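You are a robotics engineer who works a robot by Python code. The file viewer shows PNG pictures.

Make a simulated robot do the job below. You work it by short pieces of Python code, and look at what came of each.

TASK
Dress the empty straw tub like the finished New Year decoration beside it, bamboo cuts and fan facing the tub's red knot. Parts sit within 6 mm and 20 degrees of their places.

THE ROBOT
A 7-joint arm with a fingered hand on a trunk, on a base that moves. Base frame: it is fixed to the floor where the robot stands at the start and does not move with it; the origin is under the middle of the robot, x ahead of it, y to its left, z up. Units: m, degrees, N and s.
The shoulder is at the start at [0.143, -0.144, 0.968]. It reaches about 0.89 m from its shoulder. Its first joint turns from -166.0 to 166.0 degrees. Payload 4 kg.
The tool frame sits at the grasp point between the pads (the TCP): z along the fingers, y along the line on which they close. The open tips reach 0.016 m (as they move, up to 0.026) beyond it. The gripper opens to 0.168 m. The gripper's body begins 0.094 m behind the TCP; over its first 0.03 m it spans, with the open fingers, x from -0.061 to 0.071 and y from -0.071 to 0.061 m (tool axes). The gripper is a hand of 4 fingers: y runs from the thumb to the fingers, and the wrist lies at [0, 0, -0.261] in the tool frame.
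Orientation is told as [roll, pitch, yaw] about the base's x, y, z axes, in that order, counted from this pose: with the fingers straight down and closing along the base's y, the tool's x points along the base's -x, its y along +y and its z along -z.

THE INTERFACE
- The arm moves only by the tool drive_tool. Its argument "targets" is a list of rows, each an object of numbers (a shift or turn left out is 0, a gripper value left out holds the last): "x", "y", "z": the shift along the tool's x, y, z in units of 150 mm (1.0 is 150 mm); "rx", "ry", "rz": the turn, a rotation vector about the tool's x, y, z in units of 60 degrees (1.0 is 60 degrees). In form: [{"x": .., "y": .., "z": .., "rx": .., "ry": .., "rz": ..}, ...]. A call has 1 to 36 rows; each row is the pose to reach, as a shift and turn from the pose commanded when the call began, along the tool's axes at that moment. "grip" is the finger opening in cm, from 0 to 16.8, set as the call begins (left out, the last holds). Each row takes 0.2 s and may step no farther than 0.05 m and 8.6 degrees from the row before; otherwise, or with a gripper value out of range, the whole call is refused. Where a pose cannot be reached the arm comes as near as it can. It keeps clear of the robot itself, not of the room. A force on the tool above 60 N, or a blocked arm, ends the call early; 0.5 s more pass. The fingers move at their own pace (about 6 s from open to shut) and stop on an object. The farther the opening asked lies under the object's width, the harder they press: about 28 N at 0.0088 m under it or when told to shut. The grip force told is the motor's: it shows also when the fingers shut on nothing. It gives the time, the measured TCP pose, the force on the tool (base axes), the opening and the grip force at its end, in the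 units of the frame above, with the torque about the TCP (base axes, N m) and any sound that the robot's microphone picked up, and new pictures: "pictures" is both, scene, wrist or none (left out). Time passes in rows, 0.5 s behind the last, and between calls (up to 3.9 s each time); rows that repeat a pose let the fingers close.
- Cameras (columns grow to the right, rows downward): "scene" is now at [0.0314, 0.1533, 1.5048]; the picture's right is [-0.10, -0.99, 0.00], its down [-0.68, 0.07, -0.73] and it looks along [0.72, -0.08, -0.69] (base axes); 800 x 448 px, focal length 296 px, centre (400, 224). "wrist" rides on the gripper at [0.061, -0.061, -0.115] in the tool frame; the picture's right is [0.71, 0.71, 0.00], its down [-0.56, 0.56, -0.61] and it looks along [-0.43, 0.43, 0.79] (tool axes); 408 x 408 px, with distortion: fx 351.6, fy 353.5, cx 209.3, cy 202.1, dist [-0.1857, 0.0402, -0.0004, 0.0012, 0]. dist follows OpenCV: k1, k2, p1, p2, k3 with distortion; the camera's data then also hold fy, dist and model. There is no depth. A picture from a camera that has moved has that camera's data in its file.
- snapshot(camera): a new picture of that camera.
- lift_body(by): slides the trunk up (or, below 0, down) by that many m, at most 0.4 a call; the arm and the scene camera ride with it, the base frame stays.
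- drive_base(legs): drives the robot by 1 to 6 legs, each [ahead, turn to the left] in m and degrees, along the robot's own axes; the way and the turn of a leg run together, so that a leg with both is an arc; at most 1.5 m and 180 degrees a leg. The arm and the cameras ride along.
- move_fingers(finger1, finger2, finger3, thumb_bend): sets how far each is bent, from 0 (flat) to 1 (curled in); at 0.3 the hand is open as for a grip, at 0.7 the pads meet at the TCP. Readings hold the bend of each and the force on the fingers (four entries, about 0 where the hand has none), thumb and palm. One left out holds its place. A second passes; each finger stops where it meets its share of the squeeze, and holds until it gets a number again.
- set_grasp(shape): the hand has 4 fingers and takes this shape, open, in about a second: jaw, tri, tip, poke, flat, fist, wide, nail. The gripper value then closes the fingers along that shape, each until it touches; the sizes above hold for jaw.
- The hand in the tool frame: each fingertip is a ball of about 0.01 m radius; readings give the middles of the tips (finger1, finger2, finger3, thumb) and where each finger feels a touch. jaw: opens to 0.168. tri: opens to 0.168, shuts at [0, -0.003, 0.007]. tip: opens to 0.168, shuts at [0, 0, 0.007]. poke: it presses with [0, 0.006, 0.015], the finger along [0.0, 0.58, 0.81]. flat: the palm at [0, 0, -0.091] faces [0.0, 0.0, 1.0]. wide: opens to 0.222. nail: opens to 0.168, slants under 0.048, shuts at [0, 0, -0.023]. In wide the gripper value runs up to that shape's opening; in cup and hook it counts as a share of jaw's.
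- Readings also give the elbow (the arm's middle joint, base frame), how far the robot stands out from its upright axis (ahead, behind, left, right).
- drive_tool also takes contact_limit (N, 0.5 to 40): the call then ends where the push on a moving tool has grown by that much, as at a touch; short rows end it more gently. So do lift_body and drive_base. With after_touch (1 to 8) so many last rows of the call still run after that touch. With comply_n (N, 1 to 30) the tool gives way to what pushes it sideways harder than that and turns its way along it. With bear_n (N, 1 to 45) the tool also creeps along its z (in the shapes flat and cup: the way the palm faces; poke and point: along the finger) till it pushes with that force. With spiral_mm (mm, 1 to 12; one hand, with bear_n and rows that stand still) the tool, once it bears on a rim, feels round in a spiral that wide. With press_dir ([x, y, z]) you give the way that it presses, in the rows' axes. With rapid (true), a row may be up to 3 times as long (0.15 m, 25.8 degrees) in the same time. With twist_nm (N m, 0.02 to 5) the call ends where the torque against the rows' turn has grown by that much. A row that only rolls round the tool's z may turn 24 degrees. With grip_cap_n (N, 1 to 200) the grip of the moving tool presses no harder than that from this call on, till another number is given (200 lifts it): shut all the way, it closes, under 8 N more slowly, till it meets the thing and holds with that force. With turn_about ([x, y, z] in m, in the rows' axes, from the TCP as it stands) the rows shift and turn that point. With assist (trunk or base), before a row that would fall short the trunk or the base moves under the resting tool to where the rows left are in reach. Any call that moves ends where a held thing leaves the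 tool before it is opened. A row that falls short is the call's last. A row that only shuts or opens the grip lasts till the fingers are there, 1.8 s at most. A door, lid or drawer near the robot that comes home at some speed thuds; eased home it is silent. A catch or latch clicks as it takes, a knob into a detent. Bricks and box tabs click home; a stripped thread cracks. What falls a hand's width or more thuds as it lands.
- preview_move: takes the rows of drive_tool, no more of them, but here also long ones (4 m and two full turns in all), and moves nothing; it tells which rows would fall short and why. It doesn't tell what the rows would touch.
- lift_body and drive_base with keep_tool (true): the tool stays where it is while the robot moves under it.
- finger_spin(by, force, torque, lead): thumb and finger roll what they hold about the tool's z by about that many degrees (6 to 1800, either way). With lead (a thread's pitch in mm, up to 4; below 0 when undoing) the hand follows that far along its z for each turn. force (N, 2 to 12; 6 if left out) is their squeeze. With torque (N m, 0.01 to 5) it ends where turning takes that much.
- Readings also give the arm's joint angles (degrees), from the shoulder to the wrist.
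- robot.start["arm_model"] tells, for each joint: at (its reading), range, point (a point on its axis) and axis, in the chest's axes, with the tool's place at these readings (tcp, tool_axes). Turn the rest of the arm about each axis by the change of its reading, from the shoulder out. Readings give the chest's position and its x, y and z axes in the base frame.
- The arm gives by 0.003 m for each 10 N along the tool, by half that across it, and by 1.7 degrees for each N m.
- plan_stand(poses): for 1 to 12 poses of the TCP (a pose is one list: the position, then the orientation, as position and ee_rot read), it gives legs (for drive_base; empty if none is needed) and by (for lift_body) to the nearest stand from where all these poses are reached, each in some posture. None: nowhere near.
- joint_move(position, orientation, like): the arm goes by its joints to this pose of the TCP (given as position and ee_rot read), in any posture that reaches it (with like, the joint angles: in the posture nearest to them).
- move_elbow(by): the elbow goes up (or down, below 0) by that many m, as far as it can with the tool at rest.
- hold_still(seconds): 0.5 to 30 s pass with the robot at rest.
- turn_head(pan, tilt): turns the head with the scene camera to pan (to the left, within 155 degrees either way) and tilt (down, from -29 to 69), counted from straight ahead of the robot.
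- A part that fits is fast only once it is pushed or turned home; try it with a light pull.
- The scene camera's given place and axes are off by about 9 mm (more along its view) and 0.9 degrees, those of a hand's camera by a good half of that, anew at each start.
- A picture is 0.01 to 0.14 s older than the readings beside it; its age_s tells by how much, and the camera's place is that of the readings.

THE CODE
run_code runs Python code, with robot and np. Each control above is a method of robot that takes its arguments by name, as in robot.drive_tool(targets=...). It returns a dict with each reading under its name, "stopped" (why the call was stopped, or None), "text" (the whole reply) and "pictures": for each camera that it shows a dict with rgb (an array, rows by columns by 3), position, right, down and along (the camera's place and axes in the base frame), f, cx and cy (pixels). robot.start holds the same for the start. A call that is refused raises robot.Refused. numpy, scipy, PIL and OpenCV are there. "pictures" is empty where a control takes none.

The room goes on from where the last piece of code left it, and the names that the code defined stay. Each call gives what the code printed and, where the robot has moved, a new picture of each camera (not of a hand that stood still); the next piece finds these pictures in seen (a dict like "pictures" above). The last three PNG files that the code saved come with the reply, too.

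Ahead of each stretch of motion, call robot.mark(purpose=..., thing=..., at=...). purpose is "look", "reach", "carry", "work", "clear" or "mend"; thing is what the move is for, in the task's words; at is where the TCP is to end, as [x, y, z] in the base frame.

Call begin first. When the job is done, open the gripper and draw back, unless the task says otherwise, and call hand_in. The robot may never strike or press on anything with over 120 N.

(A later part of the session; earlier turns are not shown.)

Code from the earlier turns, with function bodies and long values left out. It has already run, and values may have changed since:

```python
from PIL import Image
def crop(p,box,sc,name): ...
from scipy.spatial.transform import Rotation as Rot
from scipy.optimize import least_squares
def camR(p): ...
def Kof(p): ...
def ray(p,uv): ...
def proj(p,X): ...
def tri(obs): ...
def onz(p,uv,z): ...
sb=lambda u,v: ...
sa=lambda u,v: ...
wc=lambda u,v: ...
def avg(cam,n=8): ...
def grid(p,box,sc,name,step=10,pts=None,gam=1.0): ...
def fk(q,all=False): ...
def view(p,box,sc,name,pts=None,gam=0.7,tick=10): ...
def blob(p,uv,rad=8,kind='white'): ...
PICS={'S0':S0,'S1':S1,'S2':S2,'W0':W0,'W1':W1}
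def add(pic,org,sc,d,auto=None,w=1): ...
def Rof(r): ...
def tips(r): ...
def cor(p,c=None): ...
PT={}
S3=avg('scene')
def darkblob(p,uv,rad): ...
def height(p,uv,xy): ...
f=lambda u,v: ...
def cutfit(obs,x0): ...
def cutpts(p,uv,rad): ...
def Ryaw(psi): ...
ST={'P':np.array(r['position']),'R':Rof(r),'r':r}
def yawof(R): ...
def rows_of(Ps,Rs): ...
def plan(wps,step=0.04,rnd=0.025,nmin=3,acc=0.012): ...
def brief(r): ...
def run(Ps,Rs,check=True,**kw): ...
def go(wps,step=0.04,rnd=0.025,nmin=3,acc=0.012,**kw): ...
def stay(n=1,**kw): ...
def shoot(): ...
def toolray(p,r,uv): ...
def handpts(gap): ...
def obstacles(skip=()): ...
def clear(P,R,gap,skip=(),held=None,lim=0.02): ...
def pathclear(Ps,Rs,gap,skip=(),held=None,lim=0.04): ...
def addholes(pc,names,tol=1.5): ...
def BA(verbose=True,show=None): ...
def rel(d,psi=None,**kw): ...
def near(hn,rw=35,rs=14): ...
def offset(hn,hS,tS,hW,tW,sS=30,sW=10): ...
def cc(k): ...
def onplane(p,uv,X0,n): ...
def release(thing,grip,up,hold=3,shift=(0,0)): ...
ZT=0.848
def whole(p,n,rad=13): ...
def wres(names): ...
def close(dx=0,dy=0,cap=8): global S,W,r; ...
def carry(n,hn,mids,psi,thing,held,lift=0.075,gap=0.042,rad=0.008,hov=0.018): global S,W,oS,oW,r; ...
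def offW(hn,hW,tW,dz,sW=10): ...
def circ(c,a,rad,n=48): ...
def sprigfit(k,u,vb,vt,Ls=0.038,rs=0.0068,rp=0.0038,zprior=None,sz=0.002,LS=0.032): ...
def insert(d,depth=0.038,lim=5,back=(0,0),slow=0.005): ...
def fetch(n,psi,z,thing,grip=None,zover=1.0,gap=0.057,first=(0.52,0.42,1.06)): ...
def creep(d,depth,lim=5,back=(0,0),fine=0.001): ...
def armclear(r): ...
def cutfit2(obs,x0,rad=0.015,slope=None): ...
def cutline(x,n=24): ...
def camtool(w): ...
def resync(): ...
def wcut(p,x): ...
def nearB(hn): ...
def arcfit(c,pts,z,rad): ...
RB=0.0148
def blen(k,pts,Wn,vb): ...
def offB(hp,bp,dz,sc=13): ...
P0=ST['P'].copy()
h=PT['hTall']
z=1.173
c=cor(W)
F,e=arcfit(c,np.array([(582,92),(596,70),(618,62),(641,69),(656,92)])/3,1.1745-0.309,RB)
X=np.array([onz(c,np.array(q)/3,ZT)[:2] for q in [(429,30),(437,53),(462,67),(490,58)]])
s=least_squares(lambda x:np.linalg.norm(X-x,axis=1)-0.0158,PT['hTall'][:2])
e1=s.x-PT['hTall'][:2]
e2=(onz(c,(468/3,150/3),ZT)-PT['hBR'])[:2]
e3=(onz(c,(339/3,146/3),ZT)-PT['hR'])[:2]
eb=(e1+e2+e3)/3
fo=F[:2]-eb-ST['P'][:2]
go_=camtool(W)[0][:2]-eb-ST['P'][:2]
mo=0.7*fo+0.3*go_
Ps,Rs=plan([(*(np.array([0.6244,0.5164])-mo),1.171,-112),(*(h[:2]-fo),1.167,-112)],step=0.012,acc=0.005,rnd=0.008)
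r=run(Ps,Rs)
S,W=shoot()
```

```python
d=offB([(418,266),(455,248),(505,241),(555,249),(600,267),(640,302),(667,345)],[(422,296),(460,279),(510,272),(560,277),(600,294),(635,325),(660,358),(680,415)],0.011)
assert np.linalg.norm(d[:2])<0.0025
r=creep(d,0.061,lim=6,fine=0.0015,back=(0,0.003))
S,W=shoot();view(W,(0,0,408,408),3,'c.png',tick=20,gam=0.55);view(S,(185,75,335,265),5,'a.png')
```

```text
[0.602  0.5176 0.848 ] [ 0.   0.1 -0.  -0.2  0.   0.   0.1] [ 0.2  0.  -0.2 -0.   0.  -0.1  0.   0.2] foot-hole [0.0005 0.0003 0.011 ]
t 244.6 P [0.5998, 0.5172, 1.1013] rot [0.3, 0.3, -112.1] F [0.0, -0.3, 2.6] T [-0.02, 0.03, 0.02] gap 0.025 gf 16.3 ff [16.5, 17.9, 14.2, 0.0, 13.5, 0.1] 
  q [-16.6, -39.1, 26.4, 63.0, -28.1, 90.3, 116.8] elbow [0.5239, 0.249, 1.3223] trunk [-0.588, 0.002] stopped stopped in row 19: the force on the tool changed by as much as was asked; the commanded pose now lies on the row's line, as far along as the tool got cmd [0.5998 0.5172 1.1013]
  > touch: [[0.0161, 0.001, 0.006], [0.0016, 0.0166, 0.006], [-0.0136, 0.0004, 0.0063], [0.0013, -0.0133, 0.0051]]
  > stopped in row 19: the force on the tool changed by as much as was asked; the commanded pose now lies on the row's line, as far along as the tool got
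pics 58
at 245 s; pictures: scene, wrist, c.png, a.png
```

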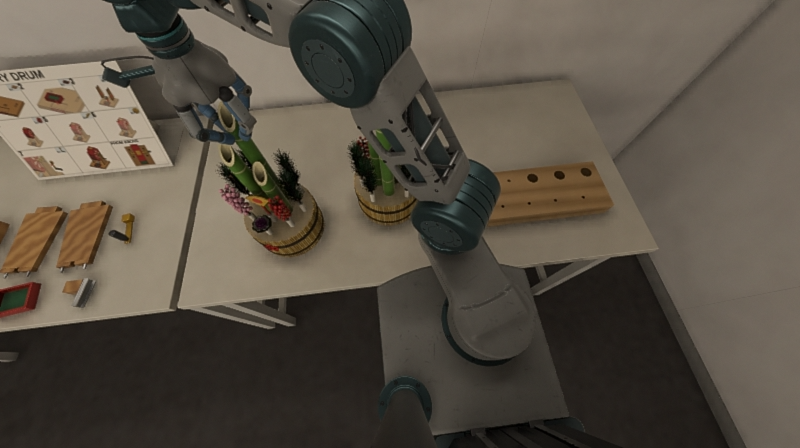

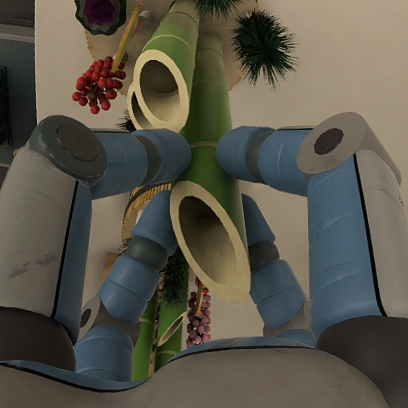

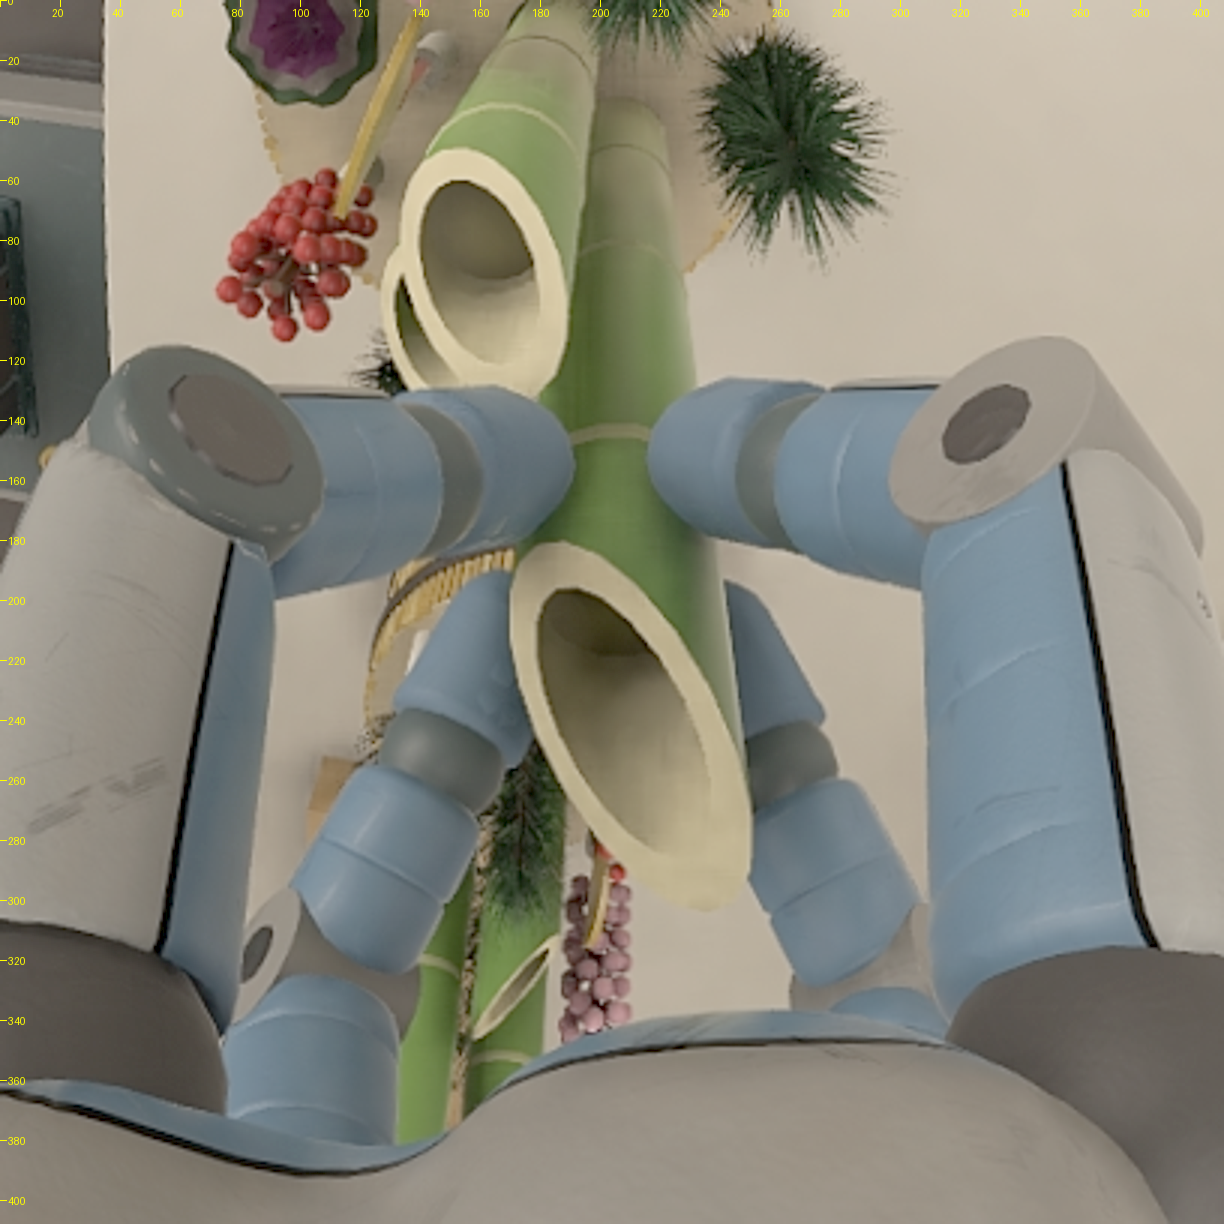

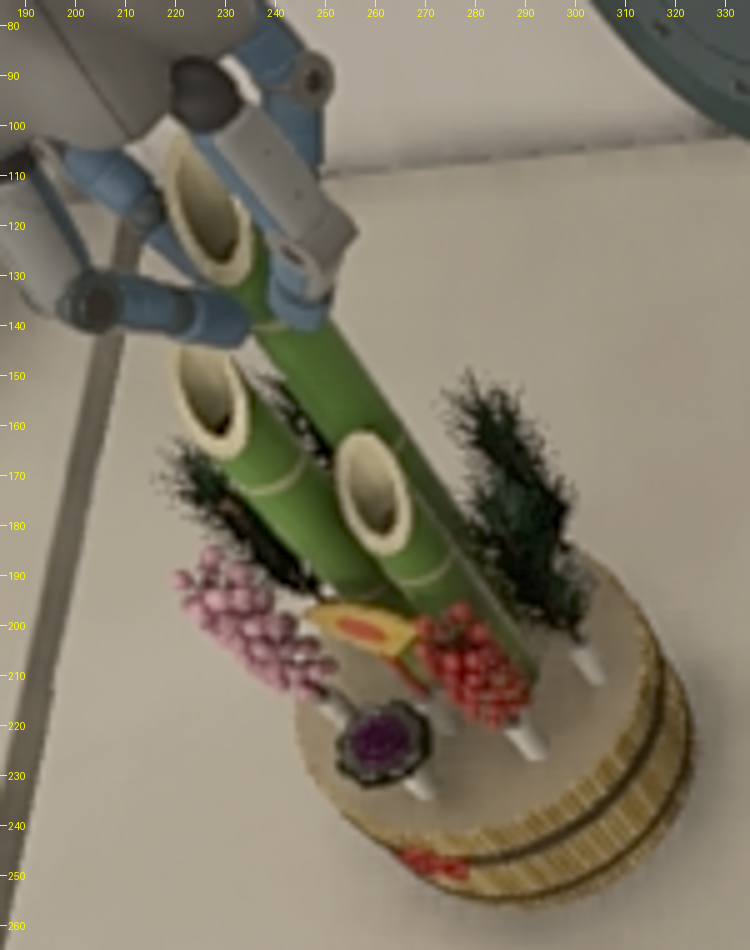

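```python
resync();ST['R']=Rot.from_matrix([camtool(PICS['W57'])[1],camtool(PICS['W58'])[1],Rof(r),Ryaw(-112)]).mean().as_matrix()
r=release('tall bamboo',4.0,0.085)
assert r['position'][2]>1.178 and not r['stopped']
Ps,Rs=plan([(0.53,0.50,1.186,-95),(0.40,0.48,1.16,-32)],rnd=0.04,acc=0.008)
print(len(Ps),pathclear(Ps,Rs,0.1,['tall']))
robot.mark(purpose='clear',thing='dressed straw tub',at=[0.40,0.48,1.16])
r=run(Ps,Rs,grip=12)
S,W=shoot();view(W,(0,0,408,408),3,'c.png',tick=20,gam=0.6);view(S,(185,75,435,265),5,'a.png')
```

```text
resync [ 0.0004 -0.0005  0.0001] [ 0.0008 -0.001   0.0002]
t 247.4 P [0.6027, 0.5169, 1.1865] rot [0.3, 0.3, -112.1] F [0.2, -0.1, -0.4] T [0.04, -0.02, 0.02] gap 0.0399 gf 0.1 ff [0.0, 0.0, 0.0, 0.1, 0.1, 0.0] 
  q [-43.9, -6.4, 21.3, 53.1, -0.5, 105.4, 83.7] elbow [0.4771, 0.2848, 1.3362] trunk [-0.588, 0.002] stopped None cmd [0.6002 0.5167 1.1864]
16 {}
t 251.1 P [0.4013, 0.4808, 1.1607] rot [-0.2, 0.2, -31.8] F [-0.3, -0.1, 0.4] T [0.01, -0.02, 0.01] gap 0.1213 gf 0.1 ff [0.0, 0.0, 0.0, 0.0, 0.1, 0.1] 
  q [-46.6, -34.2, -3.1, 89.7, 4.4, 93.5, 29.1] elbow [0.4053, 0.1952, 1.3692] trunk [-0.588, 0.002] stopped None cmd [0.4  0.48 1.16]
pics 59
at 251 s; pictures: scene, wrist, c.png, a.png
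```

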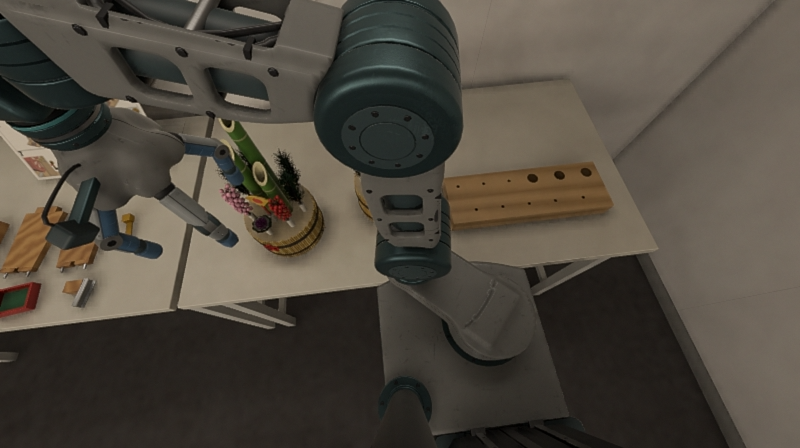

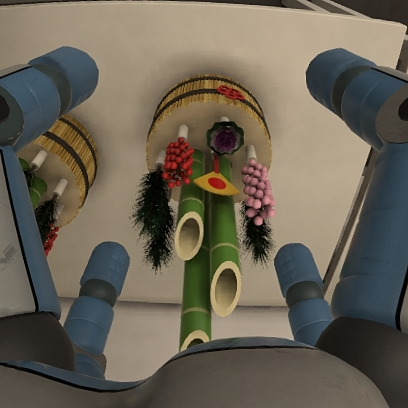

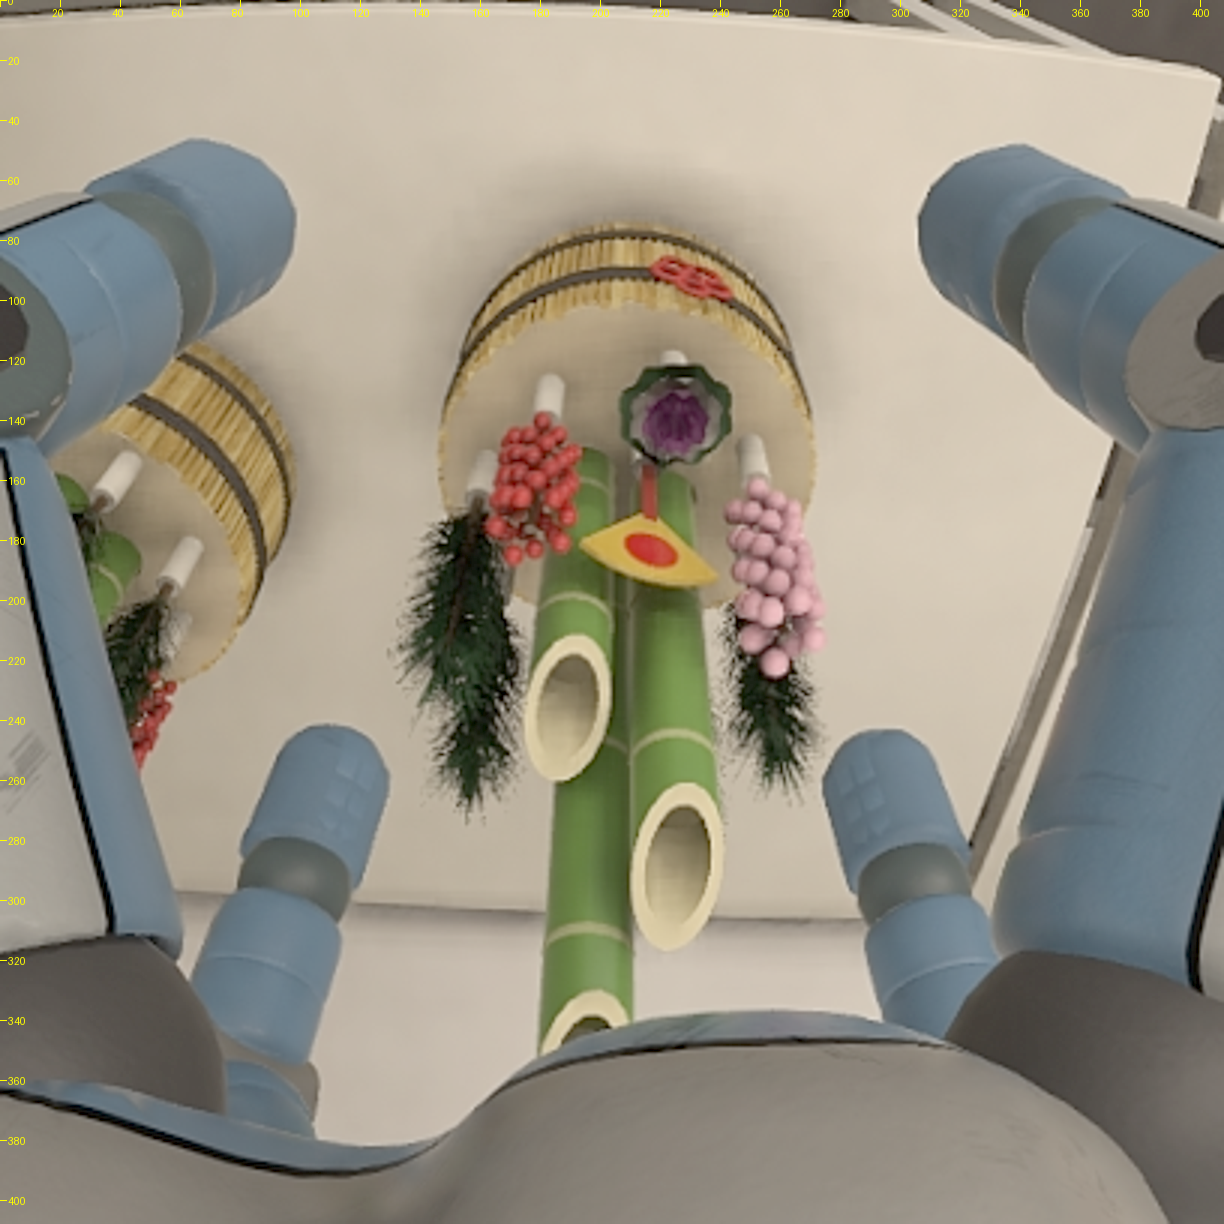

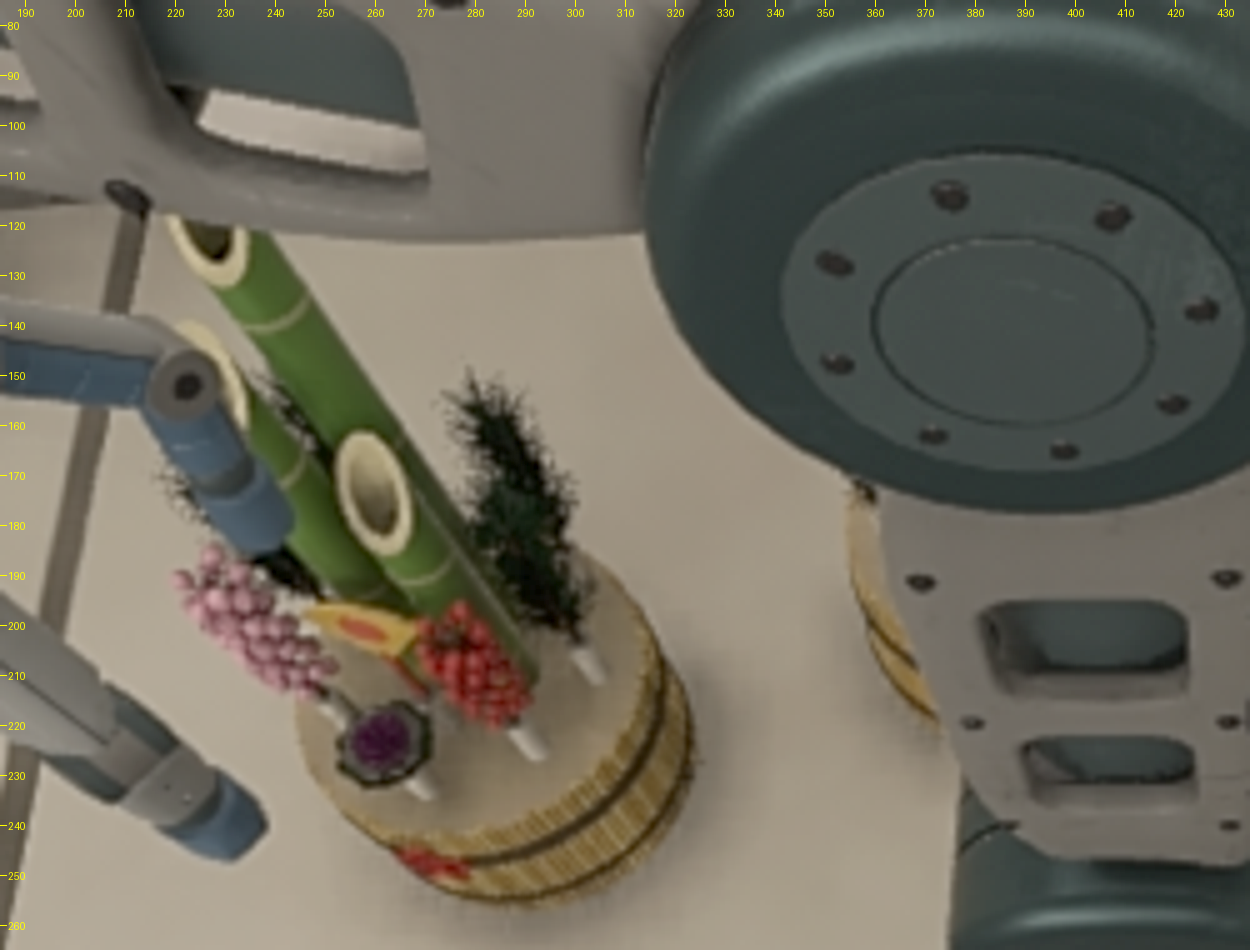

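```python
fs=cutfit2([(W,np.array([(580,635),(603,650),(611,690),(603,735),(582,770),(555,780),(533,762),(526,720),(535,675),(555,643)])/3,1),(PICS['S53'],np.array([(435,327),(465,340),(492,390),(505,450),(498,485),(472,498),(443,483),(415,430),(401,375),(410,340)])/7+[195,115],1)],[0.567,0.501,1.006,3.06,0.015,1.49])
fm=cutfit2([(W,np.array([(688,783),(714,800),(723,845),(715,895),(695,936),(667,950),(642,930),(631,880),(640,830),(662,793)])/3,1),(PICS['S58'],np.array([(247,420),(243,450),(225,459),(203,445),(182,410),(174,375),(235,378)])/5+[185,75],1)],[0.57,0.541,1.064,3.06,0.015,1.49])
ft=cutfit2([(W,np.array([(540,1052),(552,1018),(573,997),(597,990),(617,1000),(628,1020)])/3,1),(S,np.array([(168,218),(182,253),(203,280),(224,287),(243,272),(249,238)])/5+[185,75],1)],[0.603,0.518,1.124,3.06,0.015,1.49])
for n,x in (('hShort',fs),('hMid',fm),('hTall',ft)): print(n,'top offset',x[:2]-PT[n][:2])
a,b=[onz(cor(W),np.array(q)/3,ZT+0.108) for q in [(581,545),(719,577)]];print('fan faces',np.degrees(np.arctan2(*(b-a)[1::-1]))+90,'centre off',((a+b)/2-PT['hFan'])[:2])
K_=onz(cor(W),(691/3,277/3),ZT-0.025);print('knot bearing',np.degrees(np.arctan2(K_[1]-0.521,K_[0]-0.5665)))
A=np.array([PT[n][:2] for n in ('hBR','hBL','hL','hPlum')]);B=np.array([PT[n][:2] for n in ('mBL','mBR','mR','mP')])
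za=(A-A.mean(0))@[1,1j];zb=(B-B.mean(0))@[1,1j];ang=np.angle((zb*za.conj()).sum());print('model turned',np.degrees(ang),'fit',np.abs(za*np.exp(1j*ang)-zb))
def tomodel(x,n):
    z=((PT[n][:2]-A.mean(0))@[1,1j])*np.exp(1j*ang);y=x.copy();y[:2]=B.mean(0)+[z.real,z.imag];y[3]+=ang;return cutline(y,16)
M=np.r_[tomodel(fs,'hShort'),tomodel(fm,'hMid'),tomodel(ft,'hTall')]
view(PICS['W57'],(115,250,225,390),7,'b.png',pts=proj(cor(PICS['W57']),M))
Image.fromarray(np.hstack([view(S3,(345,95,430,230),6,None),view(PICS['S55'],(345,95,430,230),6,None,pts=proj(cor(PICS['S55']),M))])).save('a.png')
SL=np.concatenate([circ(PT[n],np.array([0,0,1.]),0.0065,8) for n in ('hKale','hBer','hPlum','hR')])
view(W,(145,105,275,185),9,'c.png',pts=proj(cor(W),SL))
```

```text
[0.5696 0.5021 1.0034 3.0663 0.0151 1.4922] 175.7 0.28
[0.5748 0.5419 1.063  3.0357 0.0151 1.5173] 173.9 0.48
[0.6059 0.5193 1.1243 3.1161 0.015  1.4119] 178.5 0.32
hShort top offset [0.0026 0.0011]
hMid top offset [0.0048 0.0011]
hTall top offset [0.0026 0.0012]
fan faces 178.20280614533004 centre off [-0.0029  0.0004]
knot bearing 175.8457903868233
model turned -162.0294757171265 fit [0.0004 0.0006 0.0002 0.0008]
at 251 s; pictures: b.png, a.png, c.png
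```

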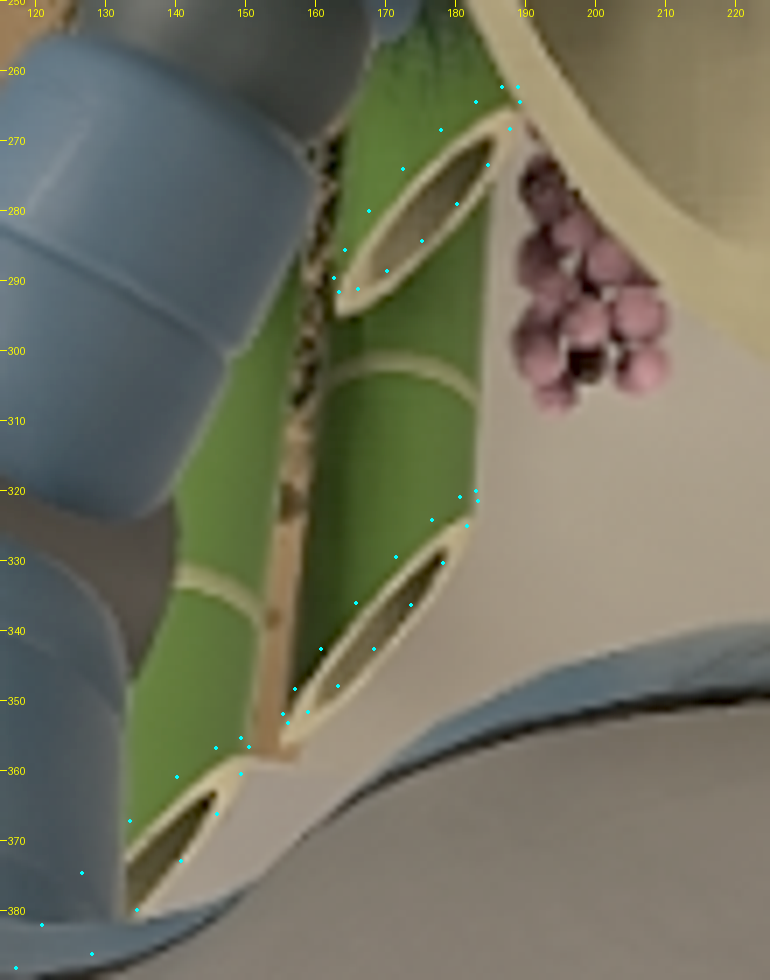

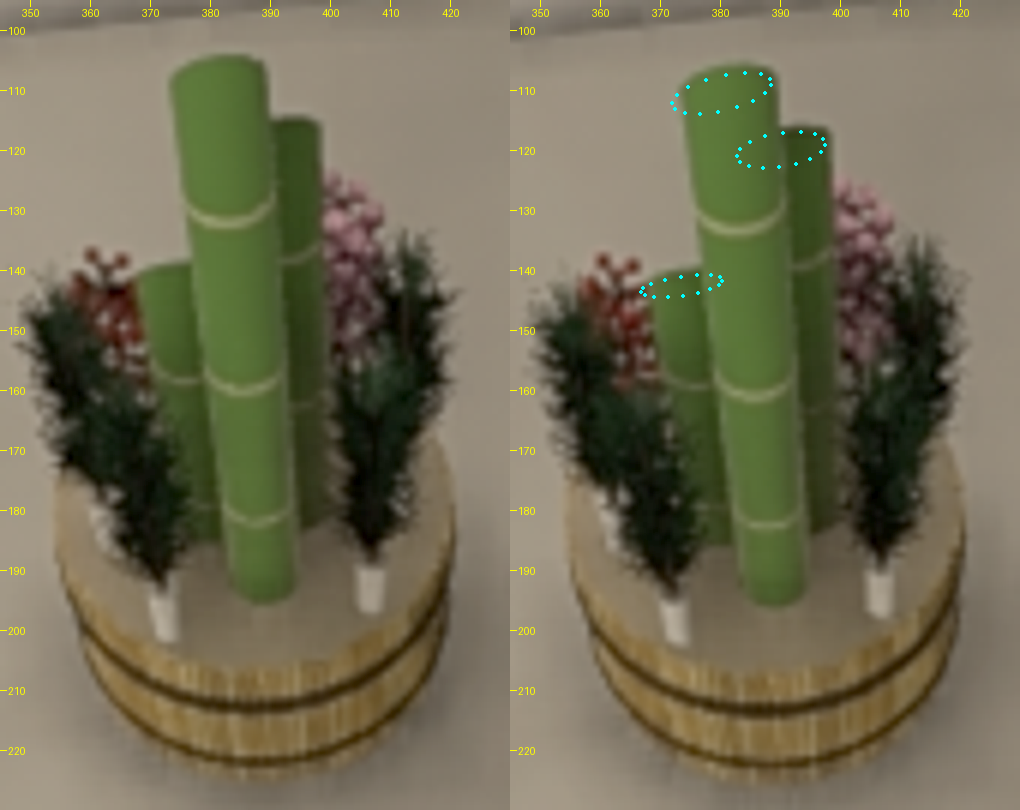

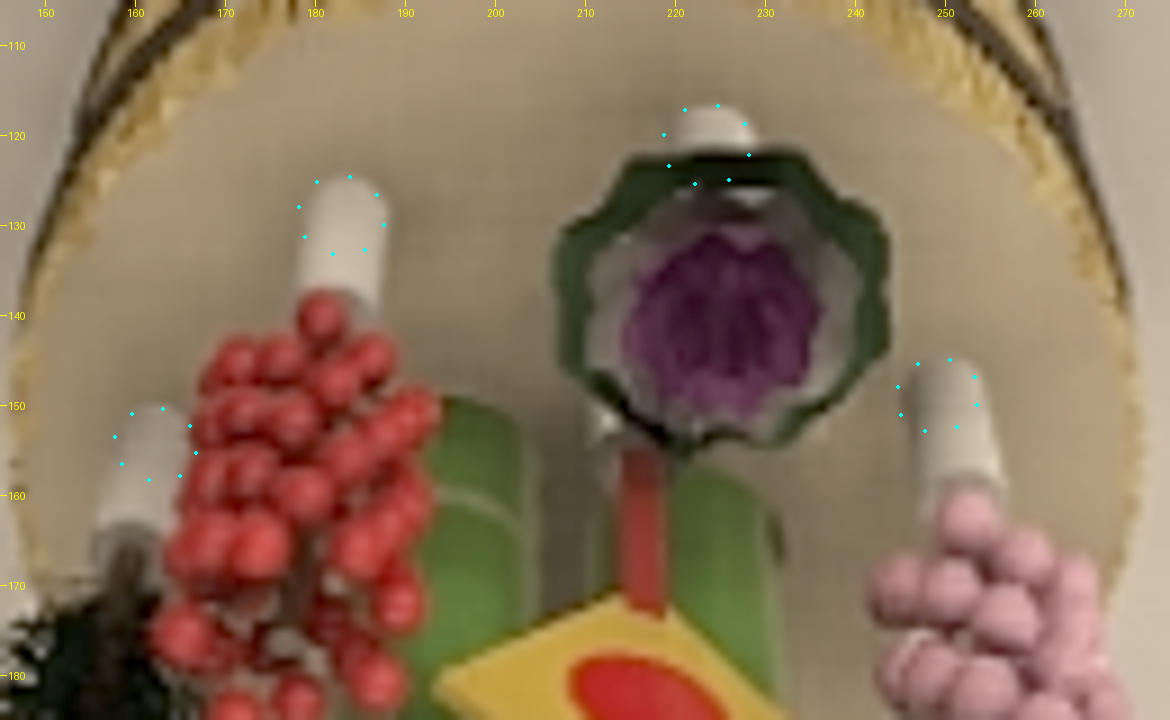

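Request:
hand_in()

```text
Handed in.
```

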